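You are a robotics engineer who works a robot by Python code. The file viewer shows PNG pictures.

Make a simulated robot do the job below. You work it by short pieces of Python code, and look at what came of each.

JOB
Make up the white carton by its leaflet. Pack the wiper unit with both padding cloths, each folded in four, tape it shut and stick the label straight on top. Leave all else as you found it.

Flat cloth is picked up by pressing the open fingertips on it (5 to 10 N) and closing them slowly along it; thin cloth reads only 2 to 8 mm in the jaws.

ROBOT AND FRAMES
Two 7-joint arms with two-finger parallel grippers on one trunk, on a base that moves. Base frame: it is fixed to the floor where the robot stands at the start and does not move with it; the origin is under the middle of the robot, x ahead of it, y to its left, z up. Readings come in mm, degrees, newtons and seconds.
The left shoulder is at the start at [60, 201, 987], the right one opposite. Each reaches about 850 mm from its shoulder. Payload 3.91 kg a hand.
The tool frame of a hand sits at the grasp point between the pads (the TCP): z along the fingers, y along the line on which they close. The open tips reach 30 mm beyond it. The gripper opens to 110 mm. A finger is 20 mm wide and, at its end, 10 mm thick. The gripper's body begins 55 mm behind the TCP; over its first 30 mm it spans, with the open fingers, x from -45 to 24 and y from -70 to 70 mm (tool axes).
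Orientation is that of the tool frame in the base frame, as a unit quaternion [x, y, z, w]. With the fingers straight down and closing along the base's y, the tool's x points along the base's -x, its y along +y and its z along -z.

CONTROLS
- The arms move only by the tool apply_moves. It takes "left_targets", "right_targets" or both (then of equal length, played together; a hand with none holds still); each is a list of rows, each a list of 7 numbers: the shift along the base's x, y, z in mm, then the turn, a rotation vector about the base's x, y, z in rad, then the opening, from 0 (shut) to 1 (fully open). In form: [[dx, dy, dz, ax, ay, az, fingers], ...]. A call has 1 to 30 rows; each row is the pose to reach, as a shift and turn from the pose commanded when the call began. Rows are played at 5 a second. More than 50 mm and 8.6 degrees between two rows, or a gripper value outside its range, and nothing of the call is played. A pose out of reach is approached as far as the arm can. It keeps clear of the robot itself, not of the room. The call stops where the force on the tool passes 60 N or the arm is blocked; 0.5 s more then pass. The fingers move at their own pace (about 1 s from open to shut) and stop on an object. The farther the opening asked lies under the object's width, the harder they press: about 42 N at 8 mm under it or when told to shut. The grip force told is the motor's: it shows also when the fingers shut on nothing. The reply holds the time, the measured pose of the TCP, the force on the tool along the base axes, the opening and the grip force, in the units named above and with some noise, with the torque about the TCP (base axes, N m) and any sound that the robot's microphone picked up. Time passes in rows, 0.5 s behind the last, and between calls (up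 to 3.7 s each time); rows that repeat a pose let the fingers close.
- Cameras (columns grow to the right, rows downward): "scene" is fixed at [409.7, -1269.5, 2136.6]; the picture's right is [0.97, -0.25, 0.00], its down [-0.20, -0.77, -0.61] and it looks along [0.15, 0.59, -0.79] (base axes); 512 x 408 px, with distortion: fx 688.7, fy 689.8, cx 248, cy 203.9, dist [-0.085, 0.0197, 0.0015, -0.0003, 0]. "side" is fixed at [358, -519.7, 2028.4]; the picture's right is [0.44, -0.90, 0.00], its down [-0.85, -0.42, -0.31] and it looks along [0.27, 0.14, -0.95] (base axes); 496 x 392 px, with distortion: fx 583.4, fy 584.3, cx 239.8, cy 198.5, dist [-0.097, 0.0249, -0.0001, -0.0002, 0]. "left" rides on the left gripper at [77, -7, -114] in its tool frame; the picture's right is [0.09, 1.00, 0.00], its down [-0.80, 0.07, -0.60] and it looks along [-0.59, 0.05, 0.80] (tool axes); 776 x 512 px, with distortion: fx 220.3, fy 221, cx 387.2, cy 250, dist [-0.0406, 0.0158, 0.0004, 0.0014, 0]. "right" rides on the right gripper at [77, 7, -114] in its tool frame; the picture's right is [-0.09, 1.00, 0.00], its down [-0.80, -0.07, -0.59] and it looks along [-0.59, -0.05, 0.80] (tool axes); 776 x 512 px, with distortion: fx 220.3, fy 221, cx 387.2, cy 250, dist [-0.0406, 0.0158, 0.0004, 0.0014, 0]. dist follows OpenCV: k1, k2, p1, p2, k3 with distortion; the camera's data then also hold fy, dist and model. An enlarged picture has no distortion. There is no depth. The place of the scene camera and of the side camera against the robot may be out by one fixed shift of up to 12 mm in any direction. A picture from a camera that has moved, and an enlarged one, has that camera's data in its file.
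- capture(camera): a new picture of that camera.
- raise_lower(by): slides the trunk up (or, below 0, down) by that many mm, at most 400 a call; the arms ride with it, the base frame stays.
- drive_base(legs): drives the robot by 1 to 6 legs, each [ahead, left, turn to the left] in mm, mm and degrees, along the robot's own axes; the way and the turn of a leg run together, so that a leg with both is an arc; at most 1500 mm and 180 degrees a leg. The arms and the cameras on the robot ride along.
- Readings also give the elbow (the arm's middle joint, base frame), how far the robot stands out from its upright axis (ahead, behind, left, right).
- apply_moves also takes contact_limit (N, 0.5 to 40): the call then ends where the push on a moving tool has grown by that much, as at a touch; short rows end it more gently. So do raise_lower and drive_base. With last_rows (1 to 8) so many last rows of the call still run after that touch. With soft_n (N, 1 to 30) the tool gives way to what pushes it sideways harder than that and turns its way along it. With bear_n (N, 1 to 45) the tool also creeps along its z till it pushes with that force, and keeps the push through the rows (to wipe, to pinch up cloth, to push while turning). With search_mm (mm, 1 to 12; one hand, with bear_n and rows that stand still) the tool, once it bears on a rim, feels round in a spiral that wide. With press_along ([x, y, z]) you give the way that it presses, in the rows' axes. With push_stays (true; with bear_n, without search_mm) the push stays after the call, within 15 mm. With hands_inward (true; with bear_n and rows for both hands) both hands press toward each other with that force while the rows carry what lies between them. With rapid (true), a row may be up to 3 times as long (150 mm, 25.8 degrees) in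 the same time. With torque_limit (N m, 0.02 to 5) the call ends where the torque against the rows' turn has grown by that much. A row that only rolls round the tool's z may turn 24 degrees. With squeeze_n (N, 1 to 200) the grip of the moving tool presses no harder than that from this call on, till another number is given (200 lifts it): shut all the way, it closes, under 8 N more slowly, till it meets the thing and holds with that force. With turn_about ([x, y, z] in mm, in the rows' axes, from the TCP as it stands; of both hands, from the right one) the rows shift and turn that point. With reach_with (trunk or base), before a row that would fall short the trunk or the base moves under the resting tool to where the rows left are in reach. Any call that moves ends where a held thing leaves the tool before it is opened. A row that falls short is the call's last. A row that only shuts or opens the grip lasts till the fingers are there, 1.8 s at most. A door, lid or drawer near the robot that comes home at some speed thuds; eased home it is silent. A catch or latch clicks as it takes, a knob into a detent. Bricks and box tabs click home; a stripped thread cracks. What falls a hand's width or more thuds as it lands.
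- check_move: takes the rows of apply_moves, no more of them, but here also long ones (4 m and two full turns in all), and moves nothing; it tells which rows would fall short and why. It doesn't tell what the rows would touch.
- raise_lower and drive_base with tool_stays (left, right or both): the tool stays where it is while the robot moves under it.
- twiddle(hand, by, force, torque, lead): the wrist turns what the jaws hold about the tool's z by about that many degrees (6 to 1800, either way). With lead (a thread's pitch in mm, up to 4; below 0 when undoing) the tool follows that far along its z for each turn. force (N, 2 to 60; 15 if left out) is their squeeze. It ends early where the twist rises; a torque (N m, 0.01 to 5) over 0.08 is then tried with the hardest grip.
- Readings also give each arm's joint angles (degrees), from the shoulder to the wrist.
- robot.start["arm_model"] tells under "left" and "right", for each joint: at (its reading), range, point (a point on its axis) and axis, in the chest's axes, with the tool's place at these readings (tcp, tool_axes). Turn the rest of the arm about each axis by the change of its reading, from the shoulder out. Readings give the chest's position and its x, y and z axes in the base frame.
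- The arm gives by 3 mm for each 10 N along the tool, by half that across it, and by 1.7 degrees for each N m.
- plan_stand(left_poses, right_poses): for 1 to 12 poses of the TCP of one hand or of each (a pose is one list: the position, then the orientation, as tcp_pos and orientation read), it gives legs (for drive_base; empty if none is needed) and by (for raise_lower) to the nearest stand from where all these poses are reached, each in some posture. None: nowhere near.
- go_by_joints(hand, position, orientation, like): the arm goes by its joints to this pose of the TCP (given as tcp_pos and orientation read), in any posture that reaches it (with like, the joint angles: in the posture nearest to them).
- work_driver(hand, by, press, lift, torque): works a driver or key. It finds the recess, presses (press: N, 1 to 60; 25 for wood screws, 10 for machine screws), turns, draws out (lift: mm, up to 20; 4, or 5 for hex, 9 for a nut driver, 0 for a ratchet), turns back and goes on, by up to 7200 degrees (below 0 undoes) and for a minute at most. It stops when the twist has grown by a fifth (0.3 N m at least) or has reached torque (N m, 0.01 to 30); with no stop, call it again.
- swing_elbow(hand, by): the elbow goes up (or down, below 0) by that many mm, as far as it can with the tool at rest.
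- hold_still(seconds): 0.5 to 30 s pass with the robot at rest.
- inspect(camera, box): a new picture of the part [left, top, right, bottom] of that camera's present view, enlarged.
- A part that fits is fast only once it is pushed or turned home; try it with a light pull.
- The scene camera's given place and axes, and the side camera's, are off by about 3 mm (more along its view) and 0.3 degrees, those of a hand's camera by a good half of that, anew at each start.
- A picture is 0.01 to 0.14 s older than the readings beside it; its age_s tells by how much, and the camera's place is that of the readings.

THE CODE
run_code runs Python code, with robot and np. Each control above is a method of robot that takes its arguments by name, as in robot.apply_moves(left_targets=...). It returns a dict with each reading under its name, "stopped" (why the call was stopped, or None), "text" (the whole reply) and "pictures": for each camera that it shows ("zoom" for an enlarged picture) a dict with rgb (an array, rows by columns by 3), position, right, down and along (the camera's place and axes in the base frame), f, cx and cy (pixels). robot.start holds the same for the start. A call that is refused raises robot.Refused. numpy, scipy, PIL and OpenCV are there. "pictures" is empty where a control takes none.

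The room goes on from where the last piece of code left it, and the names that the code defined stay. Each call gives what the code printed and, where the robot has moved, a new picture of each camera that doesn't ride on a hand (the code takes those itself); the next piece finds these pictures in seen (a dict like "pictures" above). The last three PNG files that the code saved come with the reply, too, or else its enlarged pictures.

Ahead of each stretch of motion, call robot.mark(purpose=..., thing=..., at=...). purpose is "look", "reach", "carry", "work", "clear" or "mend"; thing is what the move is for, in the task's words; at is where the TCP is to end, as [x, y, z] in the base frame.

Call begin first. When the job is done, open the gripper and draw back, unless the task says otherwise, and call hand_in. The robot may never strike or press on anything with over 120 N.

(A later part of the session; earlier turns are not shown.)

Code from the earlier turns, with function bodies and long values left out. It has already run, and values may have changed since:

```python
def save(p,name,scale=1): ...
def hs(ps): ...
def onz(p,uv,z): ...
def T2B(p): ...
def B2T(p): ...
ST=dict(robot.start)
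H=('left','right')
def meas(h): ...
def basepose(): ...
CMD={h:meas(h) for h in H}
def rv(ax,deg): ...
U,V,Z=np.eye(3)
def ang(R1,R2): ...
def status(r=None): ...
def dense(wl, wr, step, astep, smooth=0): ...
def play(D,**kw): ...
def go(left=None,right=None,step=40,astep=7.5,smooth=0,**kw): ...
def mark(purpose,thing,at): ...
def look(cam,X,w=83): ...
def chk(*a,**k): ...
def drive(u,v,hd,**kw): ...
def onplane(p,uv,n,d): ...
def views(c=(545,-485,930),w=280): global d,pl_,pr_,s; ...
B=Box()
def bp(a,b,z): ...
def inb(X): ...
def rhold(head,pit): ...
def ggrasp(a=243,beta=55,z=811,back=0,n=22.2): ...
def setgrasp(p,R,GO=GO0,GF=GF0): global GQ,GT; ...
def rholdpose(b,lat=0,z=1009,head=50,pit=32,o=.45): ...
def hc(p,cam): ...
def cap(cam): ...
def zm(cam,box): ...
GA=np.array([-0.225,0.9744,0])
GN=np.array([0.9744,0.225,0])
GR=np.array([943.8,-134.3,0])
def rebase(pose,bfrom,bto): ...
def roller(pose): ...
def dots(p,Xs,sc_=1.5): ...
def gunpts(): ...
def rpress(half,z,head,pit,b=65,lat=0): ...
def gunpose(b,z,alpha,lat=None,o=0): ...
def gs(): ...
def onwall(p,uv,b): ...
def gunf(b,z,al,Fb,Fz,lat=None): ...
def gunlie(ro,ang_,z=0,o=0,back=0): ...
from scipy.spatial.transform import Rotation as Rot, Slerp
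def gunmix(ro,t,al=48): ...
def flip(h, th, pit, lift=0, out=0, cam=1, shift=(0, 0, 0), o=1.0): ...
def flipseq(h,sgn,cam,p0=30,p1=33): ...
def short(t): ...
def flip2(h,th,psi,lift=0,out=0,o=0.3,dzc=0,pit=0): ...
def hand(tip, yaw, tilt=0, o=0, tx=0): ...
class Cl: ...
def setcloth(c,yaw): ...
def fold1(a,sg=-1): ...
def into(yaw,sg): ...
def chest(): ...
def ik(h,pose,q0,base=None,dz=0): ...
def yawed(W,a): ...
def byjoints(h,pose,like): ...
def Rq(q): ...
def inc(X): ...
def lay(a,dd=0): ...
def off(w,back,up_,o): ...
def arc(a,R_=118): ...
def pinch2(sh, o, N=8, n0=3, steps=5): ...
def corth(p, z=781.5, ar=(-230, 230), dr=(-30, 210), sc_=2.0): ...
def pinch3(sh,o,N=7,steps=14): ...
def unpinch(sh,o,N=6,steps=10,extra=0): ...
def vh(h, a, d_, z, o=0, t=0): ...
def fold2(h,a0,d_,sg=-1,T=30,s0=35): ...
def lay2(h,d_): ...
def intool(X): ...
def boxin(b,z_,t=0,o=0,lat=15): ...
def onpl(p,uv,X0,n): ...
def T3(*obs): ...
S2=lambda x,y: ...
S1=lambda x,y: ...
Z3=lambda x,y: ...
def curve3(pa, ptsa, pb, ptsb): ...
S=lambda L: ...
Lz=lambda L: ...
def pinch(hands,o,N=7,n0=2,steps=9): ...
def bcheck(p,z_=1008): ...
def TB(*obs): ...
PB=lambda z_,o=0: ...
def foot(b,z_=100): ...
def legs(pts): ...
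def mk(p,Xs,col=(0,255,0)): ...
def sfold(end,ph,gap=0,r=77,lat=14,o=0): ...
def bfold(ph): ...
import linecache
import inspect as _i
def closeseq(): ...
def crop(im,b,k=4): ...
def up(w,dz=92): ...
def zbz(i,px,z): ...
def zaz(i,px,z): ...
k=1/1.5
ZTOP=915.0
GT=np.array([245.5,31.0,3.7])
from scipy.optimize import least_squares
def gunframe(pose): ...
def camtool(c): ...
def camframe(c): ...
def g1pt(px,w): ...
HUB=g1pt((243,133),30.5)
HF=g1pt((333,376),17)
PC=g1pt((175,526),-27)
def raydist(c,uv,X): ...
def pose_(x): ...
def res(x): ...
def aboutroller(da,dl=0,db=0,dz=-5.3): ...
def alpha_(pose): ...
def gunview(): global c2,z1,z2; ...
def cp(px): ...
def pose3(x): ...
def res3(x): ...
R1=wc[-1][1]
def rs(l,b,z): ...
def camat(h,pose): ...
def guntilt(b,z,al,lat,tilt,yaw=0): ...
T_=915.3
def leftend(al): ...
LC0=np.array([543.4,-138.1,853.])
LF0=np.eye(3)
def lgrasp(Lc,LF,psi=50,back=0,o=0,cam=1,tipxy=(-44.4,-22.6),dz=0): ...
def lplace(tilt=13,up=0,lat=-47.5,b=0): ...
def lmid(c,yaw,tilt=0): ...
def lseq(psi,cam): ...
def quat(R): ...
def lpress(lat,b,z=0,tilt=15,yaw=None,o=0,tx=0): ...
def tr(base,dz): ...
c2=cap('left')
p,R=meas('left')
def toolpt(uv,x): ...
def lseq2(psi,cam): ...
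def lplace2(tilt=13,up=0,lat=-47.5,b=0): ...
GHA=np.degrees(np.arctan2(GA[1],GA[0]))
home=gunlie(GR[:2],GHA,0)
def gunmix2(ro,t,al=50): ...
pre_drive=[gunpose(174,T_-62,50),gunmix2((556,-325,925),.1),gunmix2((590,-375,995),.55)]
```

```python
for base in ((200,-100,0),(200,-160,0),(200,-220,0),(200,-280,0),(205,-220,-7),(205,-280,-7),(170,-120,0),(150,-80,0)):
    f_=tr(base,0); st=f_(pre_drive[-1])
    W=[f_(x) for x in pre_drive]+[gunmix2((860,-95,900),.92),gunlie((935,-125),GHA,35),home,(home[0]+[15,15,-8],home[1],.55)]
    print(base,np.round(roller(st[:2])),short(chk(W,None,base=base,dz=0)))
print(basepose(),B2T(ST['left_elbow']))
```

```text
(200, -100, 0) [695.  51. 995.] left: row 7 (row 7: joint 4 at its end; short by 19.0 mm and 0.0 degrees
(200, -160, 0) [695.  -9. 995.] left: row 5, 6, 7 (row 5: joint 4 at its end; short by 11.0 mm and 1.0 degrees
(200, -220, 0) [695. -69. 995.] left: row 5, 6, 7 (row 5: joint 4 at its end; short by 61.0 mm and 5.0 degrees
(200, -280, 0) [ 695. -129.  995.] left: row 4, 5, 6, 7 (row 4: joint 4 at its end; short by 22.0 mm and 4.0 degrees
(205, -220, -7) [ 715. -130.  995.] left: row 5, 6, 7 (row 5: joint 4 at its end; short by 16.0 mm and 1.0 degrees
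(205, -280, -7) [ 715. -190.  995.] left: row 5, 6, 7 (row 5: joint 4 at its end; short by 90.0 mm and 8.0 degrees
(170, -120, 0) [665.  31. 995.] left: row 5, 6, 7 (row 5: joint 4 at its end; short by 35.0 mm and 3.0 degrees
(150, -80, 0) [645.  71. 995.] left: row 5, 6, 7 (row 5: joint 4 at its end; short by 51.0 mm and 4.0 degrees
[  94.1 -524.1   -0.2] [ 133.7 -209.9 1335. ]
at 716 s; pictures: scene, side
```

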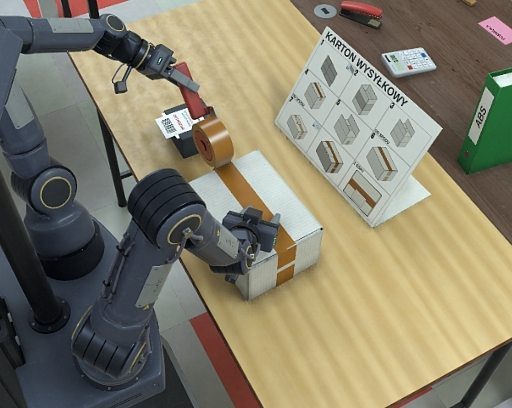

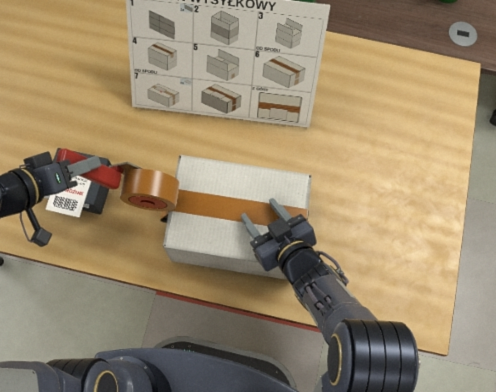

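```python
zt=zm('side',[100,300,340,392]); save(zt,'a.png',2); zs_=zm('scene',[20,200,220,408]); save(zs_,'b.png',2); print(zt['rgb'].shape,zs_['rgb'].shape)
for z_ in (780,840,900):
    print(z_,[onz(cap('side'),px,z_)-[94,-524,0] for px in ((150,350),(190,348),(230,352),(270,364),(295,385))])
```

```text
(388, 496, 3) (410, 512, 3)
780 [array([164.8, 138.3, 780. ]), array([188. ,  57.9, 780. ]), array([198.9, -25.2, 780. ]), array([ 193.6, -111.5,  780. ]), array([ 163.7, -170.5,  780. ])]
840 [array([163.6, 128.8, 840. ]), array([185.6,  52.2, 840. ]), array([196. , -26.9, 840. ]), array([ 191., -109.,  840.]), array([ 162.5, -165.2,  840. ])]
900 [array([162.3, 119.2, 900. ]), array([183.2,  46.5, 900. ]), array([193.1, -28.6, 900. ]), array([ 188.3, -106.6,  900. ]), array([ 161.3, -159.9,  900. ])]
at 716 s; pictures: a.png, b.png
```

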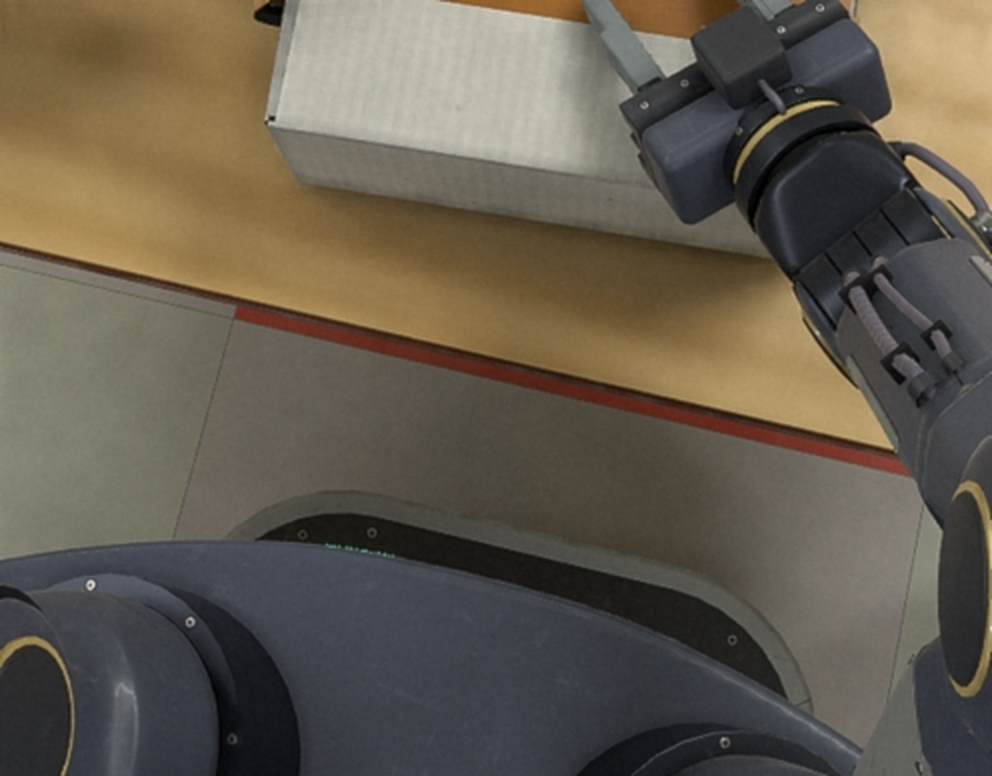

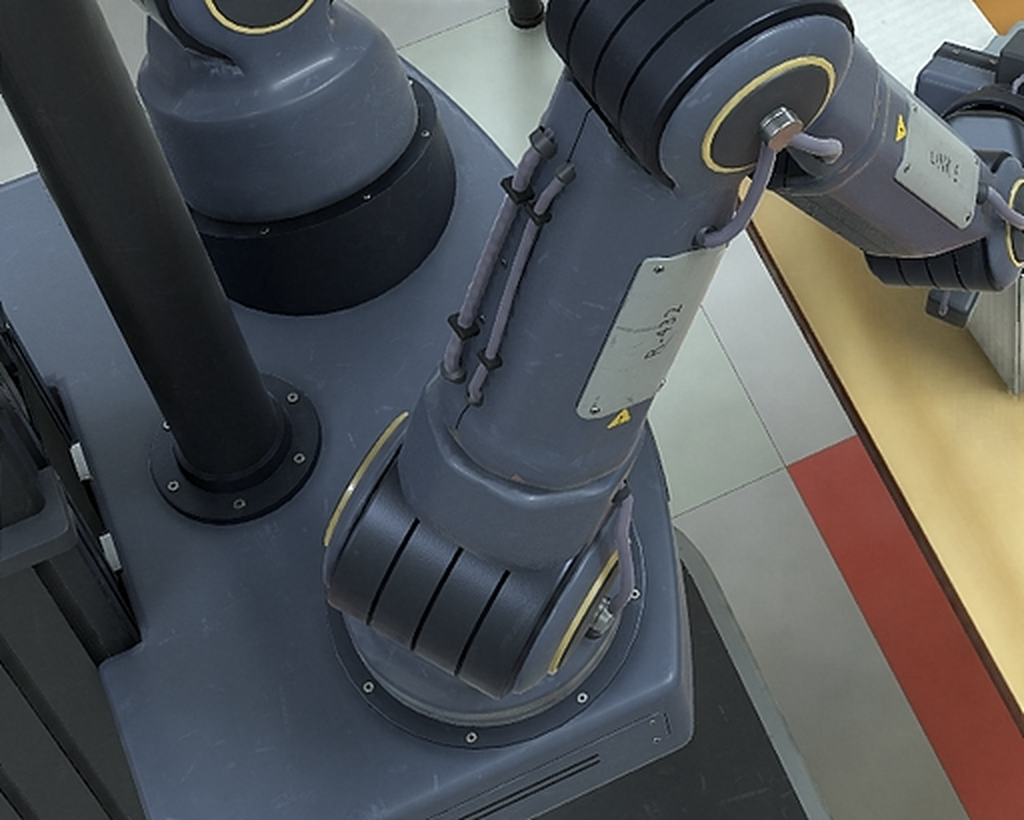

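```python
E=np.array([onz(zt,(px[0]/2,px[1]/2),838)-[*basepose()[:2],0] for px in ((0,560),(100,546),(200,541),(300,546),(400,560),(500,582),(600,612),(700,655),(800,708),(860,750))]); print(E[:,:2].round().tolist())
E=np.vstack([E,E*[1,-1,1],[[130,231,0],[130,-231,0]]])
for hd in (-8,-12,-16,-20):
    um=385-12-(E@rv(Z,hd).T)[:,0].max(); out=[]
    for v_ in (-60,-100,-140,-180):
        base=(um,v_,hd); f_=tr(base,0)
        W=[f_(x) for x in pre_drive]+[gunmix2((860,-95,900),.92),gunlie((935,-125),GHA,35),home,(home[0]+[12,12,-5],home[1],.55)]
        out.append(short(chk(W,None,base=base,dz=0))[:22])
    print(hd,round(um),out)
```

```text
[[136.0, 226.0], [153.0, 181.0], [166.0, 135.0], [175.0, 87.0], [179.0, 38.0], [180.0, -12.0], [177.0, -62.0], [169.0, -113.0], [156.0, -164.0], [143.0, -195.0]]
-8 188 ['OK', 'OK', 'left: row 7 (row 7: jo', 'left: row 5, 6, 7 (row']
-12 183 ['OK', 'OK', 'left: row 7 (row 7: jo', 'left: row 6, 7 (row 6:']
-16 176 ['OK', 'OK', 'left: row 7 (row 7: jo', 'left: row 6, 7 (row 6:']
-20 167 ['OK', 'OK', 'left: row 7 (row 7: jo', 'left: row 6, 7 (row 6:']
at 716 s; pictures: scene, side
```

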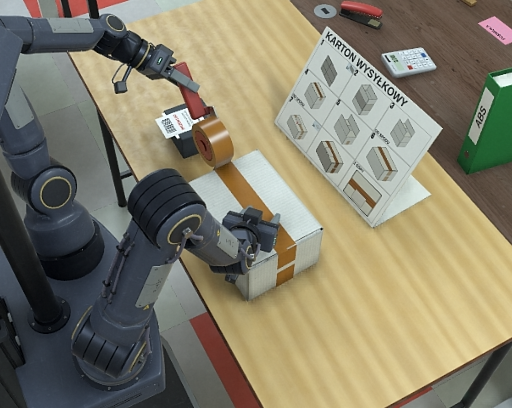

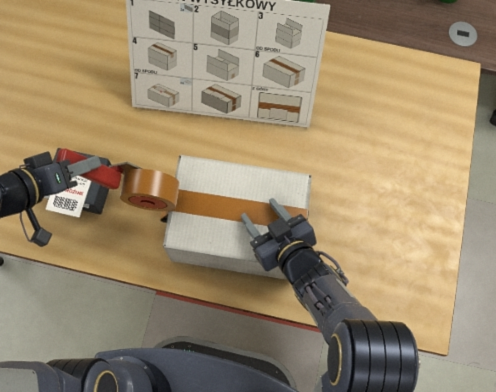

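```python
GB=(184,-90,-10)
rt_=hand((596,-700,1005),0,22,0); Rm=Slerp([0,1],Rot.from_matrix([R1,rt_[1]]))
RW=[rs(0,-100,18),(np.array([555,-600,995.]),Rm(.3).as_matrix(),.25),rt_]
D=dense(pre_drive,RW,32,7,smooth=2); t=chk(D['left'],D['right']); print(t[:200]); print(np.round([inb(roller(x)) for x in D['left']]).tolist())
if t.startswith('every'):
    mark('carry','tape gun back to its place',home[0])
    play(D); status()
    views((560,-480,915),220)
```

```text
every row is in reach
[[4.0, 170.0, 858.0], [5.0, 177.0, 878.0], [7.0, 179.0, 901.0], [10.0, 180.0, 920.0], [10.0, 173.0, 932.0], [11.0, 165.0, 940.0], [13.0, 157.0, 949.0], [18.0, 149.0, 959.0], [23.0, 142.0, 971.0], [31.0, 135.0, 983.0], [41.0, 130.0, 995.0]]
>> None | left joints allow a turn about the tool's z of: [210.0, -150.0] / right joints allow a turn about the tool's z of: [30.0, -340.0]
left: p[ 617.3 -151.8 1103.4] z[0.35, -0.58, -0.74] x[-0.5, -0.78, 0.38] w 21.9 g 42.5 F[ 0.1  0.5 -4. ] M[0.49, 0.13, -0.09] q[16, 20, -15, 69, 31, 82, 30] err [-0.2 -0.2 -0.2] 0.5
right: p[ 595.2 -712.3 1035.4] z[-0.0, 0.37, -0.93] x[-1.0, -0.0, 0.0] w 0.0 g 32.7 F[ 0.5 -0.1  0.1] M[0.02, 0.05, 0.04] q[-43, 41, -70, 82, -140, -84, 153] err [-0.8 -1.   2.6] 0.3
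base [  94.1 -524.1   -0.2] chest z 1015.7 t 720.0
at 720 s; pictures: scene, side, a.png, b.png
```

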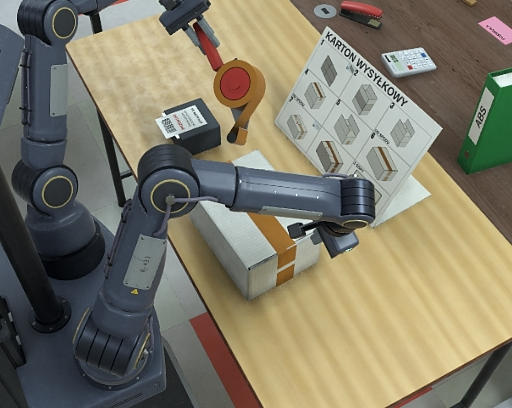

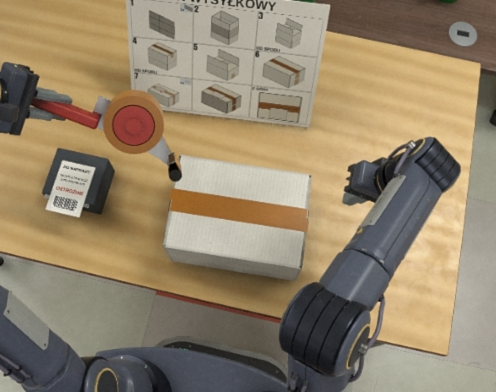

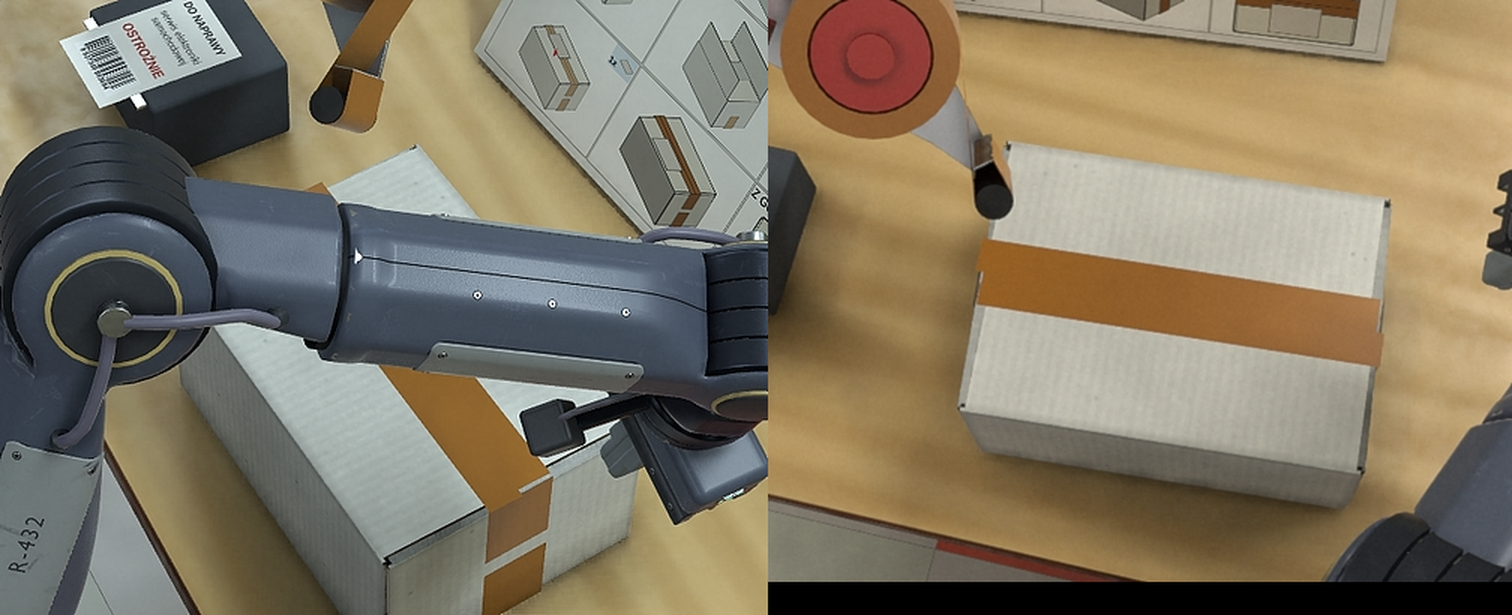

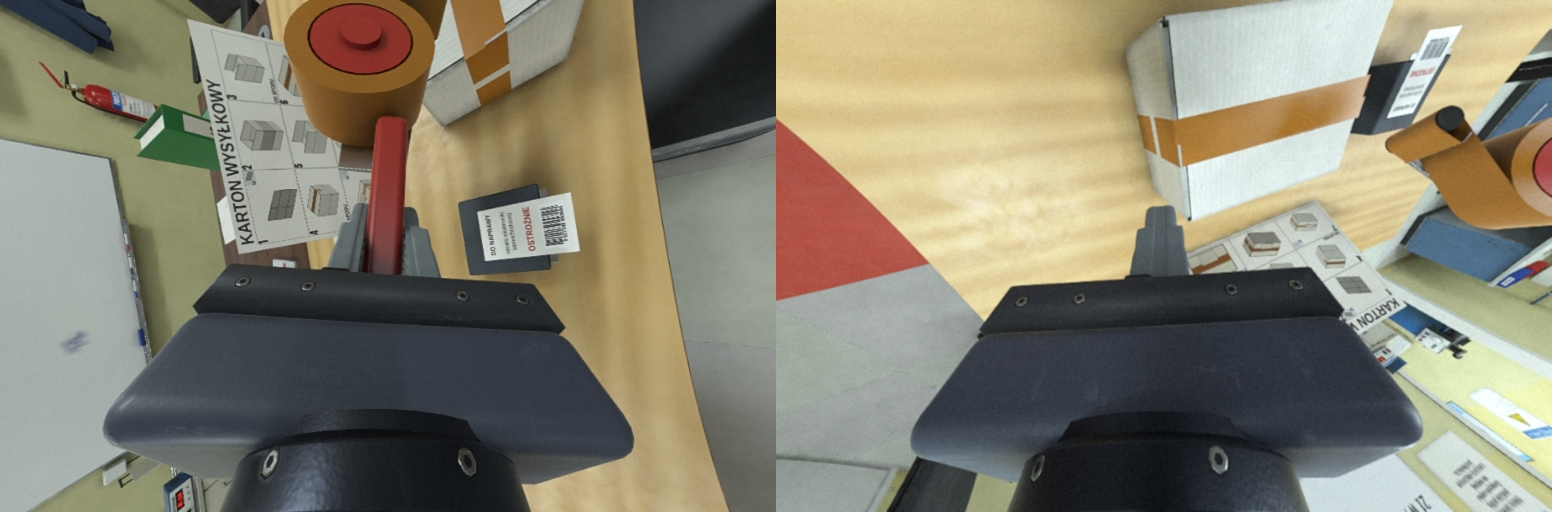

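```python
zw=look('left',bp(0,138,860),170); save(zw,'c.png',1.3)
LB0=cap('left'); LBz=look('left',LC0,140)
mark('carry','tape gun back to its place',home[0])
drive(*GB)
for h in H: CMD[h]=meas(h)
status(); rc=roller(meas('left')); print(rc)
z1=look('scene',rc+[0,40,20],70); z2=look('side',rc+[0,40,20],80); c2=cap('left'); save(hs([dots(z1,gunpts()),dots(z2,gunpts())]),'a.png'); save(c2,'b.png')
```

```text
>> stopped in leg 1: the robot was blocked (the scanner: something stands in the base's way); the commanded pose is now the measured one | stops so far: 1 / stopped in leg 1: the robot was blocked (the scanner: something stands in the base's way); the commanded pose is now the measured one
left: p[ 740.1  151.6 1102.4] z[0.26, -0.62, -0.74] x[-0.61, -0.7, 0.37] w 21.9 g 42.3 F[ 0.5  0.4 -4.2] M[0.51, 0.08, -0.1] q[16, 21, -16, 69, 31, 82, 30] err [0. 0. 0.] 0.0
right: p[ 638.3 -401.  1035.4] z[0.05, 0.37, -0.93] x[-0.99, 0.14, 0.01] w 0.0 g 32.5 F[ 0.5 -0.1  0.2] M[0.01, 0.04, 0.04] q[-43, 41, -70, 82, -140, -84, 153] err [0. 0. 0.] 0.0
base [ 169.7 -143.6   -8.6] chest z 1015.7 t 727.0
[679.7 -65.1 993.4]
at 727 s; pictures: scene, side, c.png, a.png, b.png
```

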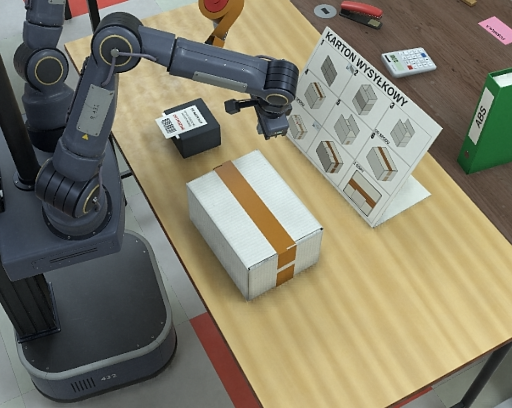

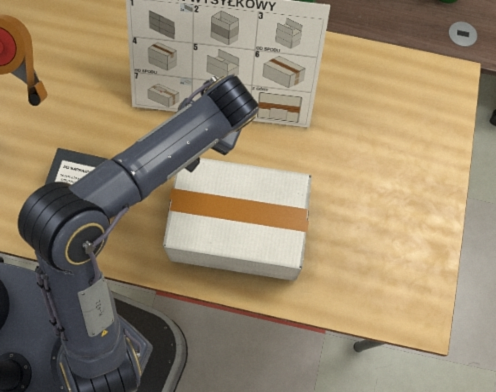

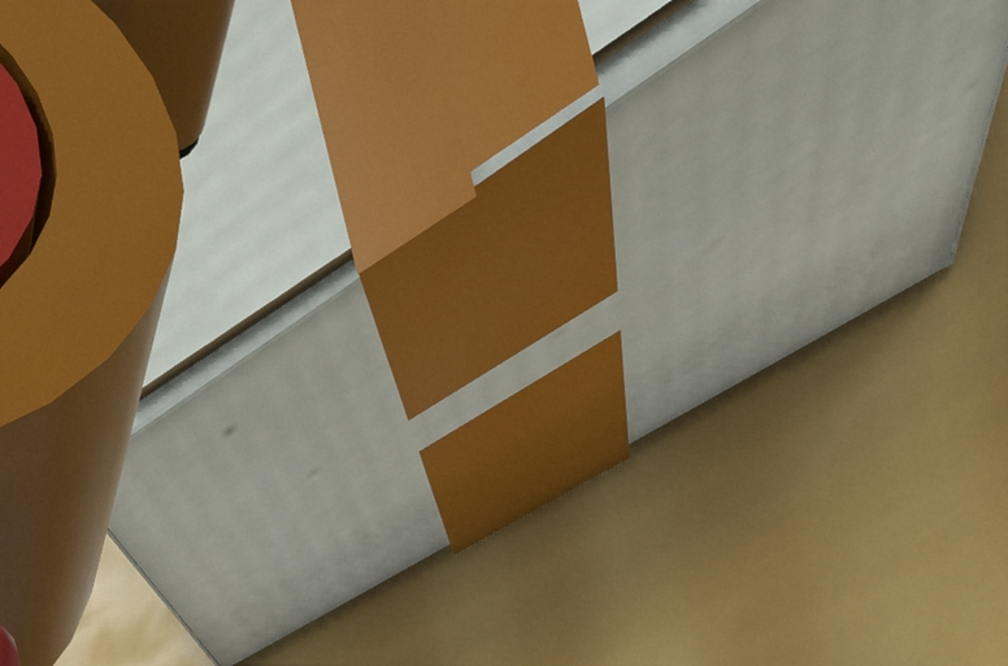

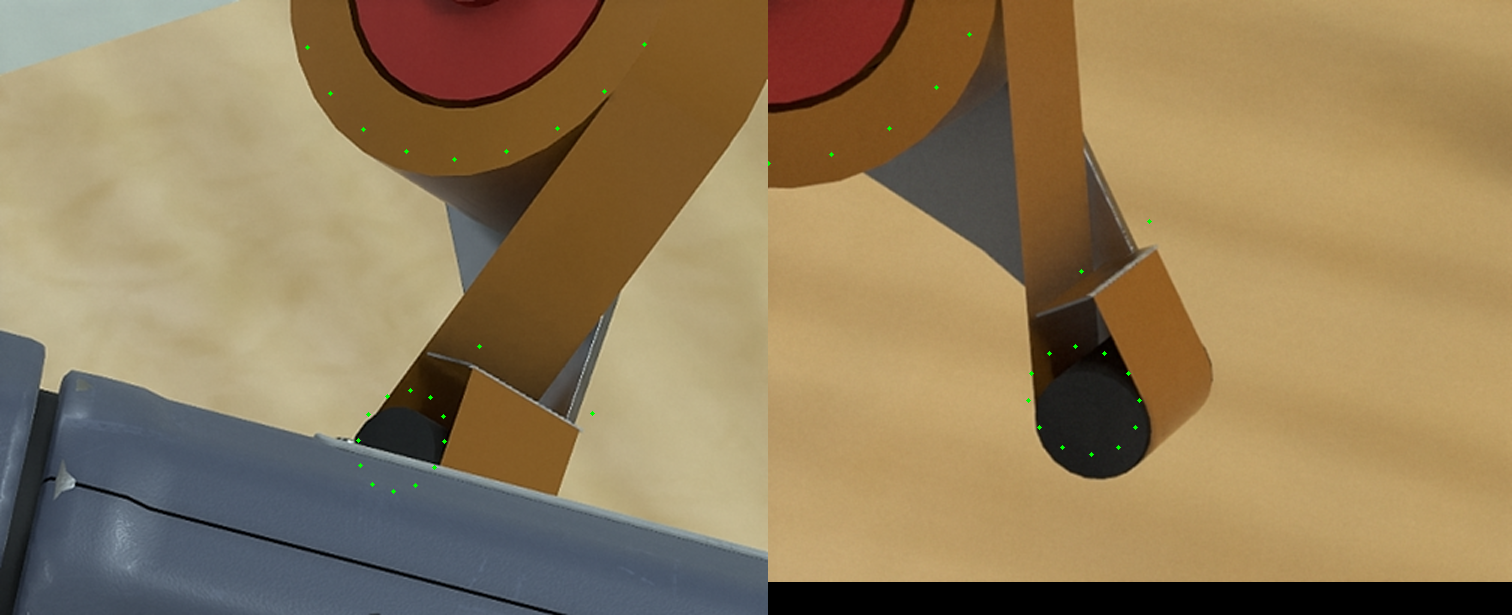

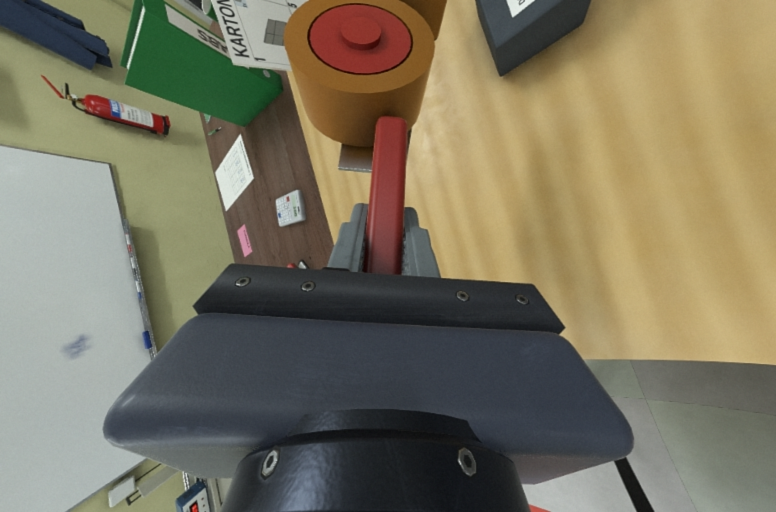

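```python
p2,R2=meas('left'); o2,F2=gunframe((p2,R2))
cz=crop(c2['rgb'],(280,0,500,205),3); save(cz,'a.png')
obs=[(c2,(361.3,32.3),HUB),(c2,(391.5,117.3),HF),(c2,(338.3,169.7),PC),(z2,(1093*k-512,422*k),np.array([0,0,27.5])),(z1,(471*k,366*k),np.array([11.3,26,26])),(z2,(1091*k-512,295*k),np.array([11.3,26,26]))]
sol=least_squares(res,np.zeros(6)); print(sol.x[:3],np.degrees(sol.x[3:]),np.linalg.norm(res(sol.x).reshape(-1,3),axis=1))
o,F=pose_(sol.x); setgrasp(p2,R2,GO=o,GF=F); print(GT)
home=gunlie(GR[:2],GHA,0); print(home[0],np.round(home[1],2).tolist())
def gunmix3(ro,t):
    R=Slerp([0,1],Rot.from_matrix([R2,home[1]]))(t).as_matrix()
    return np.array(ro,float)+R@GQ.T@GT,R,0
W=[gunmix3((850,-95,905),.8),gunlie((935,-125),GHA,35),home]
print(chk(W,None))
for base in ((168,-100,-9),(168,-60,-9),(168,-20,-9),(165,-100,-14),(165,-60,-14)): print(base,short(chk([tr(base,0)((p2,R2,0))]+W+[(home[0]+[8,8,-4],home[1],0)],None,base=base)))
```

```text
[-3.3  3.   0.3] [-0.3 -0.5  1.6] [0.7 0.4 1.8 1.1 0.7 0.8]
[251.   29.3   4.3]
[915.8 116.8 811.6] [[0.14, -0.97, 0.2], [-0.59, -0.24, -0.77], [0.8, -0.01, -0.6]]
left hand would fall short: row 3 (row 3: joint 4 at its end (1 is at the shoulder); short by 22.0 mm and 0.0 degrees; no clear posture reaches the last pose from here; it does with the base 100.0 mm ahead and 0.0 to the left; it does with the tool turned by [8.0, -16.0, 24.0] degrees about the base axes; with reach_with the robot looks for a place from which the rows are in reach)
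(168, -100, -9) left: row 5 (row 5: joint 4 at its end; short by 4.0 mm and 0.0 degrees; the last pose is in reach with the tr
(168, -60, -9) OK
(168, -20, -9) OK
(165, -100, -14) OK
(165, -60, -14) OK
at 727 s; pictures: scene, side, a.png
```

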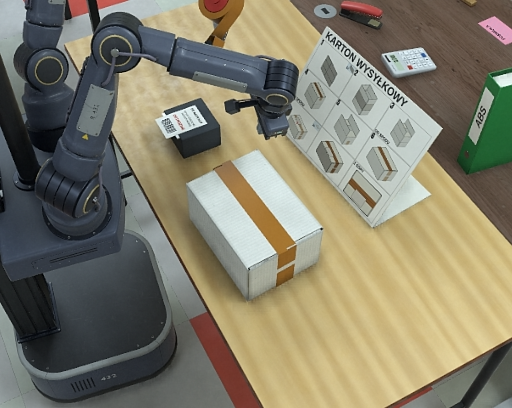

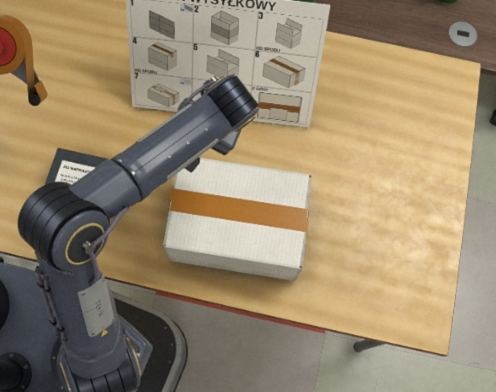

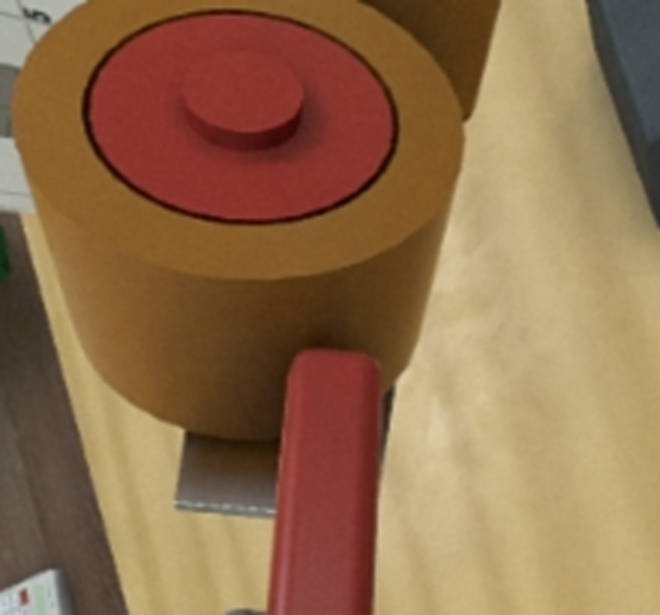

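```python
mark('carry','tape gun back to its place',home[0])
drive(165,-62,-9)
for h in H: CMD[h]=meas(h)
print(basepose()); p2,R2=meas('left')
W=[gunmix3((850,-85,910),.8),gunlie((936,-124),GHA,38),gunlie(GR[:2],GHA,12)]
D=dense(W,None,32,7,smooth=3); t=chk(D['left']+[gunlie(GR[:2],GHA,-4)],None); print(t[:200]); print(np.round([roller(x) for x in D['left']]).tolist())
if t.startswith('every'):
    play(D); status(); rc=roller(meas('left')); print(rc)
    z1=look('scene',rc+[0,80,0],110); z2=look('side',rc+[0,80,0],130); save(hs([dots(z1,gunpts()),dots(z2,gunpts())]),'a.png')
```

```text
>> None | stops so far: 1
[168.9 -58.1  -9.1]
every row is in reach
[[696.0, -5.0, 978.0], [720.0, -22.0, 967.0], [746.0, -38.0, 956.0], [773.0, -53.0, 944.0], [801.0, -66.0, 932.0], [831.0, -78.0, 919.0], [859.0, -90.0, 904.0], [884.0, -101.0, 885.0], [908.0, -112.0, 866.0], [931.0, -123.0, 845.0], [944.0, -134.0, 819.0]]
>> None | left joints allow a turn about the tool's z of: [250.0, -90.0] / stops so far: 1
left: p[915.7 116.6 822.6] z[0.19, -0.77, -0.6] x[0.15, -0.58, 0.8] w 21.9 g 41.6 F[ 0.4 -0.2 -4.4] M[0.55, 0.29, -0.08] q[20, 76, -13, 25, 48, 77, 76] err [-0.1 -0.2 -1. ] 0.5
right: p[ 631.3 -322.8 1035.6] z[0.05, 0.37, -0.93] x[-0.99, 0.15, 0.01] w 0.0 g 32.4 F[0.6 0.1 0.3] M[-0.02, 0.06, 0.06] q[-43, 41, -70, 82, -140, -84, 153] err [-0.  -1.  -0.1] 0.0
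base [168.9 -58.1  -9.1] chest z 1015.7 t 731.1
[ 944.  -134.4  818.6]
at 731 s; pictures: scene, side, a.png
```

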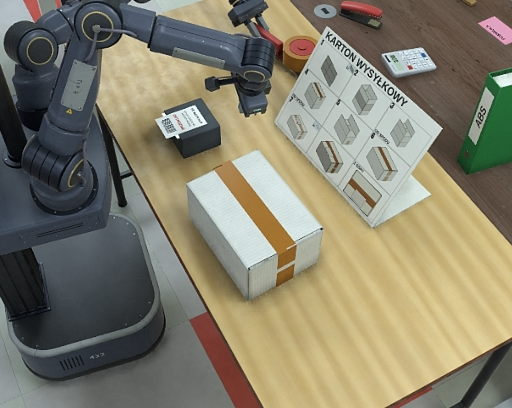

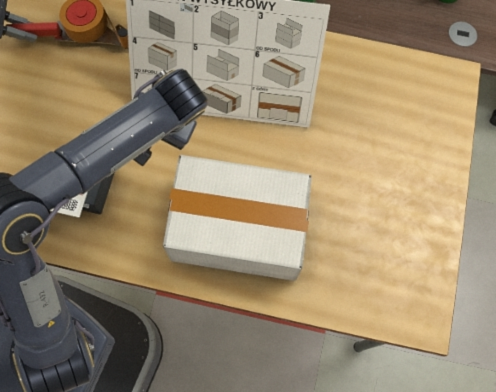

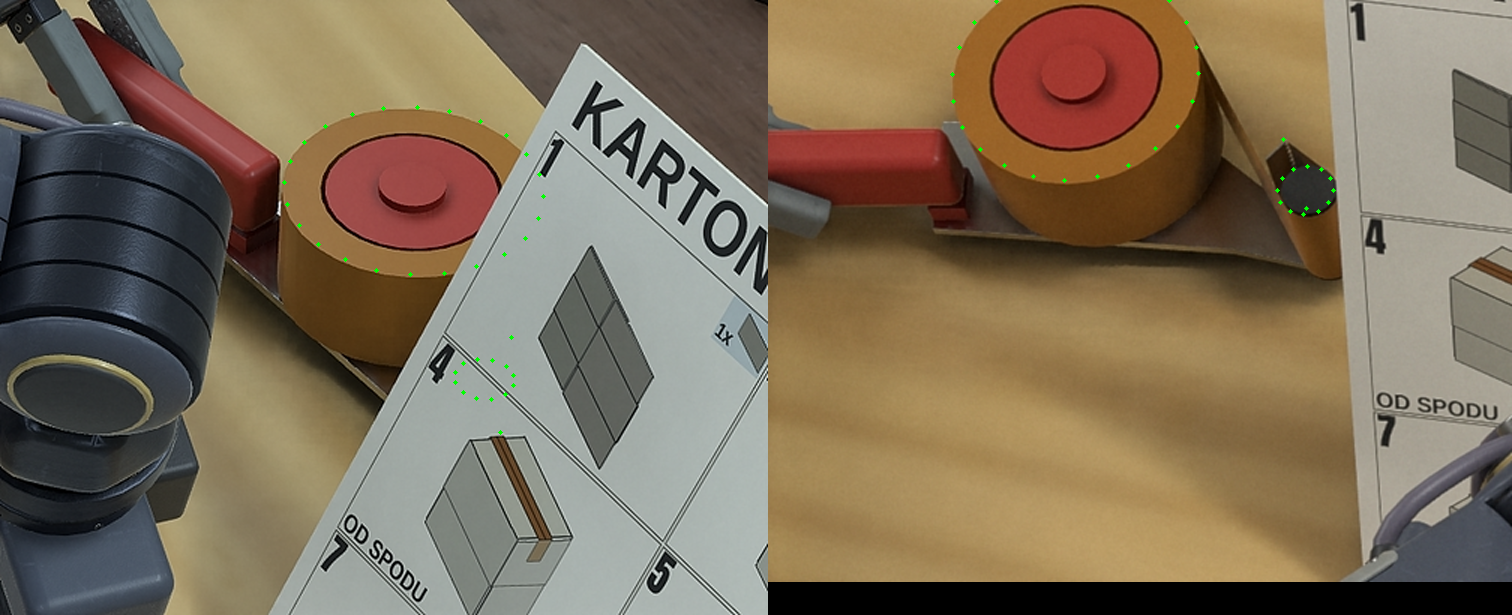

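```python
go([gunlie(GR[:2],GHA,-4)],step=4,contact_limit=4.5); status()
GEND=meas('left'); CMD['left']=GEND; p,R=GEND
mark('clear','tape gun',p-35*R[:,2]+35*Z)
go([(p,R,0.55)]*2); status()
def lg(L,F,psi,cam,**k_): return lgrasp(L,F,psi,cam=cam,tipxy=(-45.4,22.6),**k_)
def lseq3(psi,cam):
    g=lambda L,F,**k_: lg(L,F,psi,cam,**k_)
    return [g(LC0+[-25,70,75],LF0,o=.35),g(LC0+[-8,38,0],LF0,o=.3),g(LC0,LF0,o=.3),g(LC0+[-20,0,25],LF0),g(np.array([520,-300,965.]),rv(Z,45)),g(*lplace2(13,30)),g(*lplace2()),g(*lplace2(),back=50,o=.1)]
for base in ((0,-400,0),(-30,-400,0),(20,-360,0),(0,-420,-4)):
  for psi in (-80,-68):
    out=[]
    for cam in (1,-1):
        S_=lseq3(psi,cam); f_=tr(base,0)
        Lw=[f_((p-35*R[:,2]+35*Z,R,.55))]+S_
        r0=f_((*CMD['right'],0))
        Rw=[r0]*5+[lpress(-12,-90,80,22),lpress(-12,-60,60,22),lpress(-12,0,3,22),lpress(-12,0,3,22)]
        out.append(short(chk(Lw,Rw,base=base))[:80])
    print(base,psi,out)
```

```text
>> stopped in row 4 (left hand): the force on the tool changed by as much as was asked; the commanded pose now lies on the row's line, as far along as the tool got | left joints allow a turn about the tool's z of: [250.0, -90.0] / stops so far: 1 / stopped in row 4 (left hand): the force on the tool changed by as much as was asked; the commanded pose now lies on the row's line, as far along as the tool got
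left: p[916.  116.4 811.1] z[0.2, -0.77, -0.6] x[0.14, -0.59, 0.8] w 21.9 g 42.2 F[ 0.9  0.4 -1.6] M[0.32, 0.32, -0.15] q[21, 78, -12, 24, 48, 76, 75] err [0. 0. 0.] 0.0
right: p[ 631.2 -322.9 1035.4] z[0.05, 0.37, -0.93] x[-0.99, 0.15, 0.01] w 0.0 g 32.8 F[0.2 0.1 0.3] M[-0.02, 0.01, 0.02] q[-43, 41, -70, 82, -140, -84, 153] err [-0.2 -1.1 -0.3] 0.0
base [168.9 -58.1  -9.2] chest z 1015.7 t 732.6
>> None | left joints allow a turn about the tool's z of: [250.0, -90.0] / stops so far: 1
left: p[915.2 116.9 810.5] z[0.2, -0.77, -0.6] x[0.15, -0.59, 0.8] w 60.7 g 0.1 F[0.8 0.3 0.2] M[0.03, 0.12, -0.14] q[21, 78, -12, 24, 48, 76, 75] err [-0.8  0.5 -0.6] 0.2
right: p[ 631.1 -322.8 1035.5] z[0.05, 0.37, -0.93] x[-0.99, 0.15, 0.01] w 0.0 g 32.2 F[0.4 0.1 0.3] M[-0.01, 0.03, 0.03] q[-43, 41, -70, 82, -140, -84, 153] err [-0.3 -1.1 -0.2] 0.0
base [168.9 -58.1  -9.2] chest z 1015.7 t 734.4
(0, -400, 0) -80 ['left: row 7, 8, 9 (row 7: joint 2, 6 at its end; short by 57.0 mm and 12.0 degre', 'OK']
(0, -400, 0) -68 ['left: row 7, 8, 9 (row 7: joint 2, 6 at its end; short by 119.0 mm and 26.0 degr', 'OK']
(-30, -400, 0) -80 ['left: row 7, 8, 9 (row 7: joint 2, 6 at its end; short by 9.0 mm and 2.0 degrees', 'OK']
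(-30, -400, 0) -68 ['left: row 7, 8, 9 (row 7: joint 2, 6 at its end; short by 84.0 mm and 19.0 degre', 'OK']
(20, -360, 0) -80 ['left: row 7, 8, 9 (row 7: joint 2, 6 at its end; short by 82.0 mm and 17.0 degre', 'OK']
(20, -360, 0) -68 ['left: row 7, 8, 9 (row 7: joint 2, 6 at its end; short by 143.0 mm and 31.0 degr', 'OK']
(0, -420, -4) -80 ['left: row 7, 8, 9 (row 7: joint 2, 6 at its end; short by 71.0 mm and 15.0 degre', 'OK']
(0, -420, -4) -68 ['left: row 7, 8, 9 (row 7: joint 2, 6 at its end; short by 124.0 mm and 27.0 degr', 'OK']
at 734 s; pictures: scene, side
```

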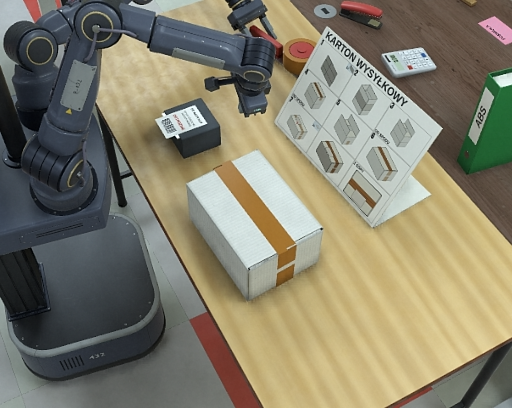

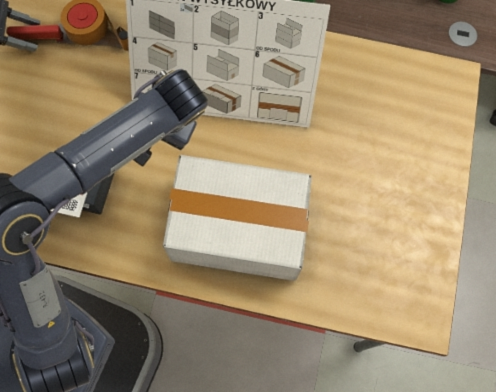

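```python
PSI=-76; CAM=-1; LBASE=(0,-400,0)
pre=rebase(lg(LC0+[-20,70,35],LF0,PSI,CAM,o=.35),LBASE,basepose()); Rm=Slerp([0,1],Rot.from_matrix([R,pre[1]]))
W=[(p-35*R[:,2]+35*Z,R,.55),(np.array([830,190,905.]),Rm(.3).as_matrix(),.5),pre]
D=dense(W,None,32,7.5,smooth=2); t=chk(D['left'],None); print(t[:200],pre[0],len(D['left']))
if t.startswith('every'):
    play(D); status()
    gz=look('side',(930,-20,810),170); save(gz,'c.png',1.3)
    mark('reach','label',lg(LC0,LF0,PSI,CAM)[0])
    drive(*LBASE)
    for h in H: CMD[h]=meas(h)
    status(); views((530,-120,853),130)
```

```text
every row is in reach [298.7 535.1 888. ] 26
>> None | left joints allow a turn about the tool's z of: [120.0, -220.0] / stops so far: 1
left: p[299.1 535.9 887.8] z[0.79, -0.61, -0.0] x[-0.61, -0.79, -0.0] w 37.7 g 0.1 F[1.1 0.7 0.1] M[0.04, 0.18, -0.2] q[128, 59, 34, 62, 36, 115, -49] err [ 0.3  0.9 -0.2] 0.2
right: p[ 630.6 -322.3 1035.9] z[0.05, 0.37, -0.93] x[-0.99, 0.15, 0.01] w 0.0 g 32.8 F[0.4 0.2 0.1] M[-0.01, 0.03, 0.03] q[-43, 41, -70, 82, -140, -85, 153] err [-0.7 -0.5  0.2] 0.0
base [ 168.9  -58.1 4358.5] chest z 1015.6 t 740.8
Traceback (most recent call last):
  File "code319", line 9, in <module>
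    drive(*LBASE)
    ~~~~~^^^^^^^^
  File "code14", line 4, in drive
    return take(robot.drive_base(legs=[[float(d[0]),float(d[1]),float(th)]],**kw),True)
                ~~~~~~~~~~~~~~~~^^^^^^^^^^^^^^^^^^^^^^^^^^^^^^^^^^^^^^^^^^^^^^^^^
Refused: -31408.717469735187 is not a number from -1500 to 1500
at 741 s; pictures: scene, side, c.png
```

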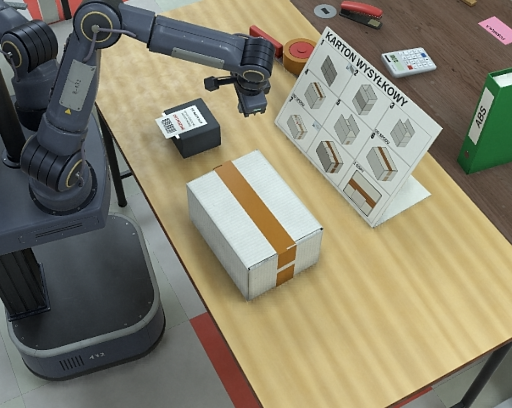

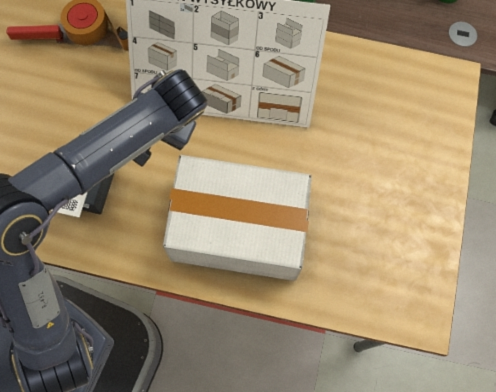

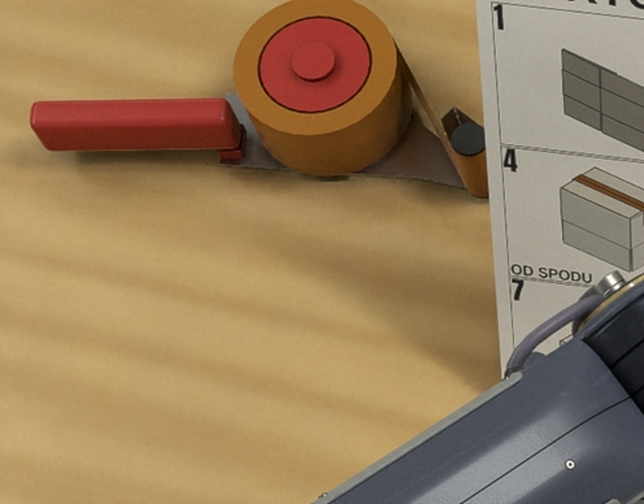

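```python
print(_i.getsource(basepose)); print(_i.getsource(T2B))
import types,re
fn={n_:f for n_,f in globals().items() if isinstance(f,types.FunctionType) and f.__code__.co_filename.startswith('code')}
def names(c):
    s_=set(c.co_names)
    for x in c.co_consts:
        if isinstance(x,types.CodeType): s_|=names(x)
    return s_
print('users of PSI',[n_ for n_,f in fn.items() if 'PSI' in names(f.__code__)],'CAM',[n_ for n_,f in fn.items() if 'CAM' in names(f.__code__)])
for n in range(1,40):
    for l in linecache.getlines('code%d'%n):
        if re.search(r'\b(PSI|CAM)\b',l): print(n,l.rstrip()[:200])
core='meas force status basepose go play dense grip chk check take row mark cap zm look proj onz tri drive legs trunk hand frame rv interp views save bp inb hc'.split()
print(sorted(set().union(*[names(fn[n_].__code__) for n_ in core if n_ in fn])&set(globals())-set(fn)))
```

```text
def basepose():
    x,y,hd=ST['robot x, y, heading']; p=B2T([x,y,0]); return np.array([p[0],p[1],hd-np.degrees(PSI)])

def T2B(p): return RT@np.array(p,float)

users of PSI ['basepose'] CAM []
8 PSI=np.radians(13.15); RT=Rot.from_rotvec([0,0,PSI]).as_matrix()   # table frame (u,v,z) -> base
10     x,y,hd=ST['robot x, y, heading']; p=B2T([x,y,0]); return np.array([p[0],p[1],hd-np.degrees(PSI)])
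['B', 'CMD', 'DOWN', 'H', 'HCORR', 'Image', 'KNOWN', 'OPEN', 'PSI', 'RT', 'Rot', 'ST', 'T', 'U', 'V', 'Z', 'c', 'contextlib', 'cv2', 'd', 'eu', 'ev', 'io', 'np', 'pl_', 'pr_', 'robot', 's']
at 741 s; pictures: none, as the robot has not moved
```

```python
PSI=np.radians(13.15); LPSI=-76; LCAM=-1; print(basepose(),B2T(ST['left_elbow']))
def lgr(L,F,**k_): return lg(L,F,LPSI,LCAM,**k_)
mark('reach','label',lgr(LC0,LF0)[0])
assert abs(basepose()[2]+9.2)<1
drive(*LBASE)
for h in H: CMD[h]=meas(h)
status()
pL,RL=CMD['left']; pre=lgr(LC0+[-10,45,0],LF0,o=.3); Rm=Slerp([0,1],Rot.from_matrix([RL,pre[1]]))
W=[(np.array([300,110,900.]),Rm(.5).as_matrix(),.33),(pre[0]+[-35,45,18],Rm(.95).as_matrix(),.3),pre]
D=dense(W,None,40,7.5,smooth=3); t=chk(D['left']+lseq3(LPSI,LCAM)[2:],None); print(t[:200],np.round([x[0] for x in D['left']]).tolist())
```

```text
[168.9 -58.1  -9.2] [ 127.5  431.3 1102. ]
>> None | stops so far: 1
left: p[ 18.8 196.6 887.3] z[0.89, -0.46, -0.0] x[-0.46, -0.89, -0.0] w 37.7 g 0.0 F[1.3 0.3 0. ] M[0.01, 0.16, -0.14] q[128, 59, 34, 62, 36, 115, -49] err [0. 0. 0.] 0.0
right: p[ 498.6 -588.  1035.9] z[-0.02, 0.37, -0.93] x[-1.0, -0.03, 0.01] w 0.0 g 32.5 F[0.2 0.4 0.3] M[-0.04, 0.01, 0.03] q[-43, 41, -70, 82, -140, -85, 153] err [0. 0. 0.] 0.0
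base [  -2.  -409.7    1.4] chest z 1015.6 t 743.4
every row is in reach [[55.0, 185.0, 889.0], [92.0, 174.0, 891.0], [129.0, 163.0, 892.0], [165.0, 151.0, 894.0], [202.0, 140.0, 896.0], [238.0, 129.0, 897.0], [274.0, 116.0, 898.0], [308.0, 100.0, 896.0], [340.0, 80.0, 892.0], [371.0, 58.0, 886.0], [401.0, 36.0, 880.0], [430.0, 12.0, 872.0], [457.0, -14.0, 863.0], [481.0, -41.0, 853.0]]
at 743 s; pictures: scene, side
```

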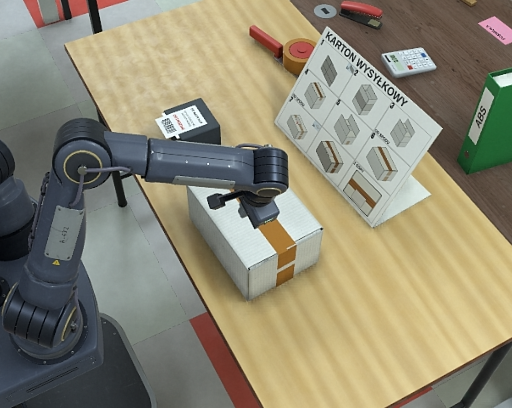

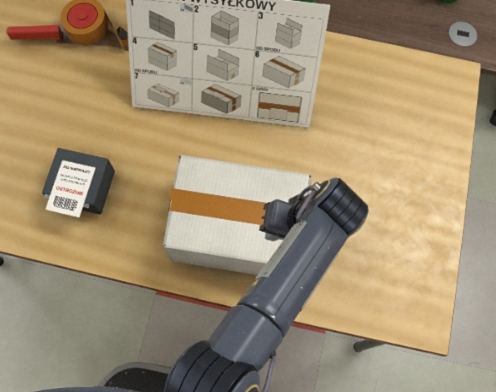

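```python
pre=lgr(LC0+[-10,42,5],LF0,o=.3)
W=[(np.array([300,110,905.]),Rm(.5).as_matrix(),.33),(pre[0]+[-35,45,18],Rm(.95).as_matrix(),.3),pre]
D=dense(W,None,40,7.5,smooth=3)
play(D); status()
s=look('scene',(480,20,850),200); save(s,'a.png',2)
pl_=cap('left'); zl=look('left',(500,-105,853),200); save(hs([pl_,zl]),'b.png')
d=look('side',(510,-100,853),100); save(d,'c.png',1.5)
```

```text
>> None | left joints allow a turn about the tool's z of: [180.0, -220.0] / stops so far: 1
left: p[480.5 -44.9 859. ] z[0.25, -0.97, 0.0] x[-0.97, -0.25, -0.0] w 34.7 g 0.0 F[ 1.   0.4 -0.1] M[-0.02, 0.08, -0.22] q[64, 67, 39, 66, 27, 88, -36] err [-0.3 -0.5  1. ] 0.3
right: p[ 499.1 -588.9 1035.6] z[-0.02, 0.37, -0.93] x[-1.0, -0.03, 0.01] w 0.0 g 32.4 F[0.2 0.3 0.2] M[-0.03, 0.01, 0.03] q[-43, 41, -70, 82, -140, -85, 153] err [ 0.5 -0.9 -0.3] 0.0
base [  -1.9 -409.5    1.4] chest z 1015.5 t 747.3
at 747 s; pictures: scene, side, a.png, b.png, c.png
```

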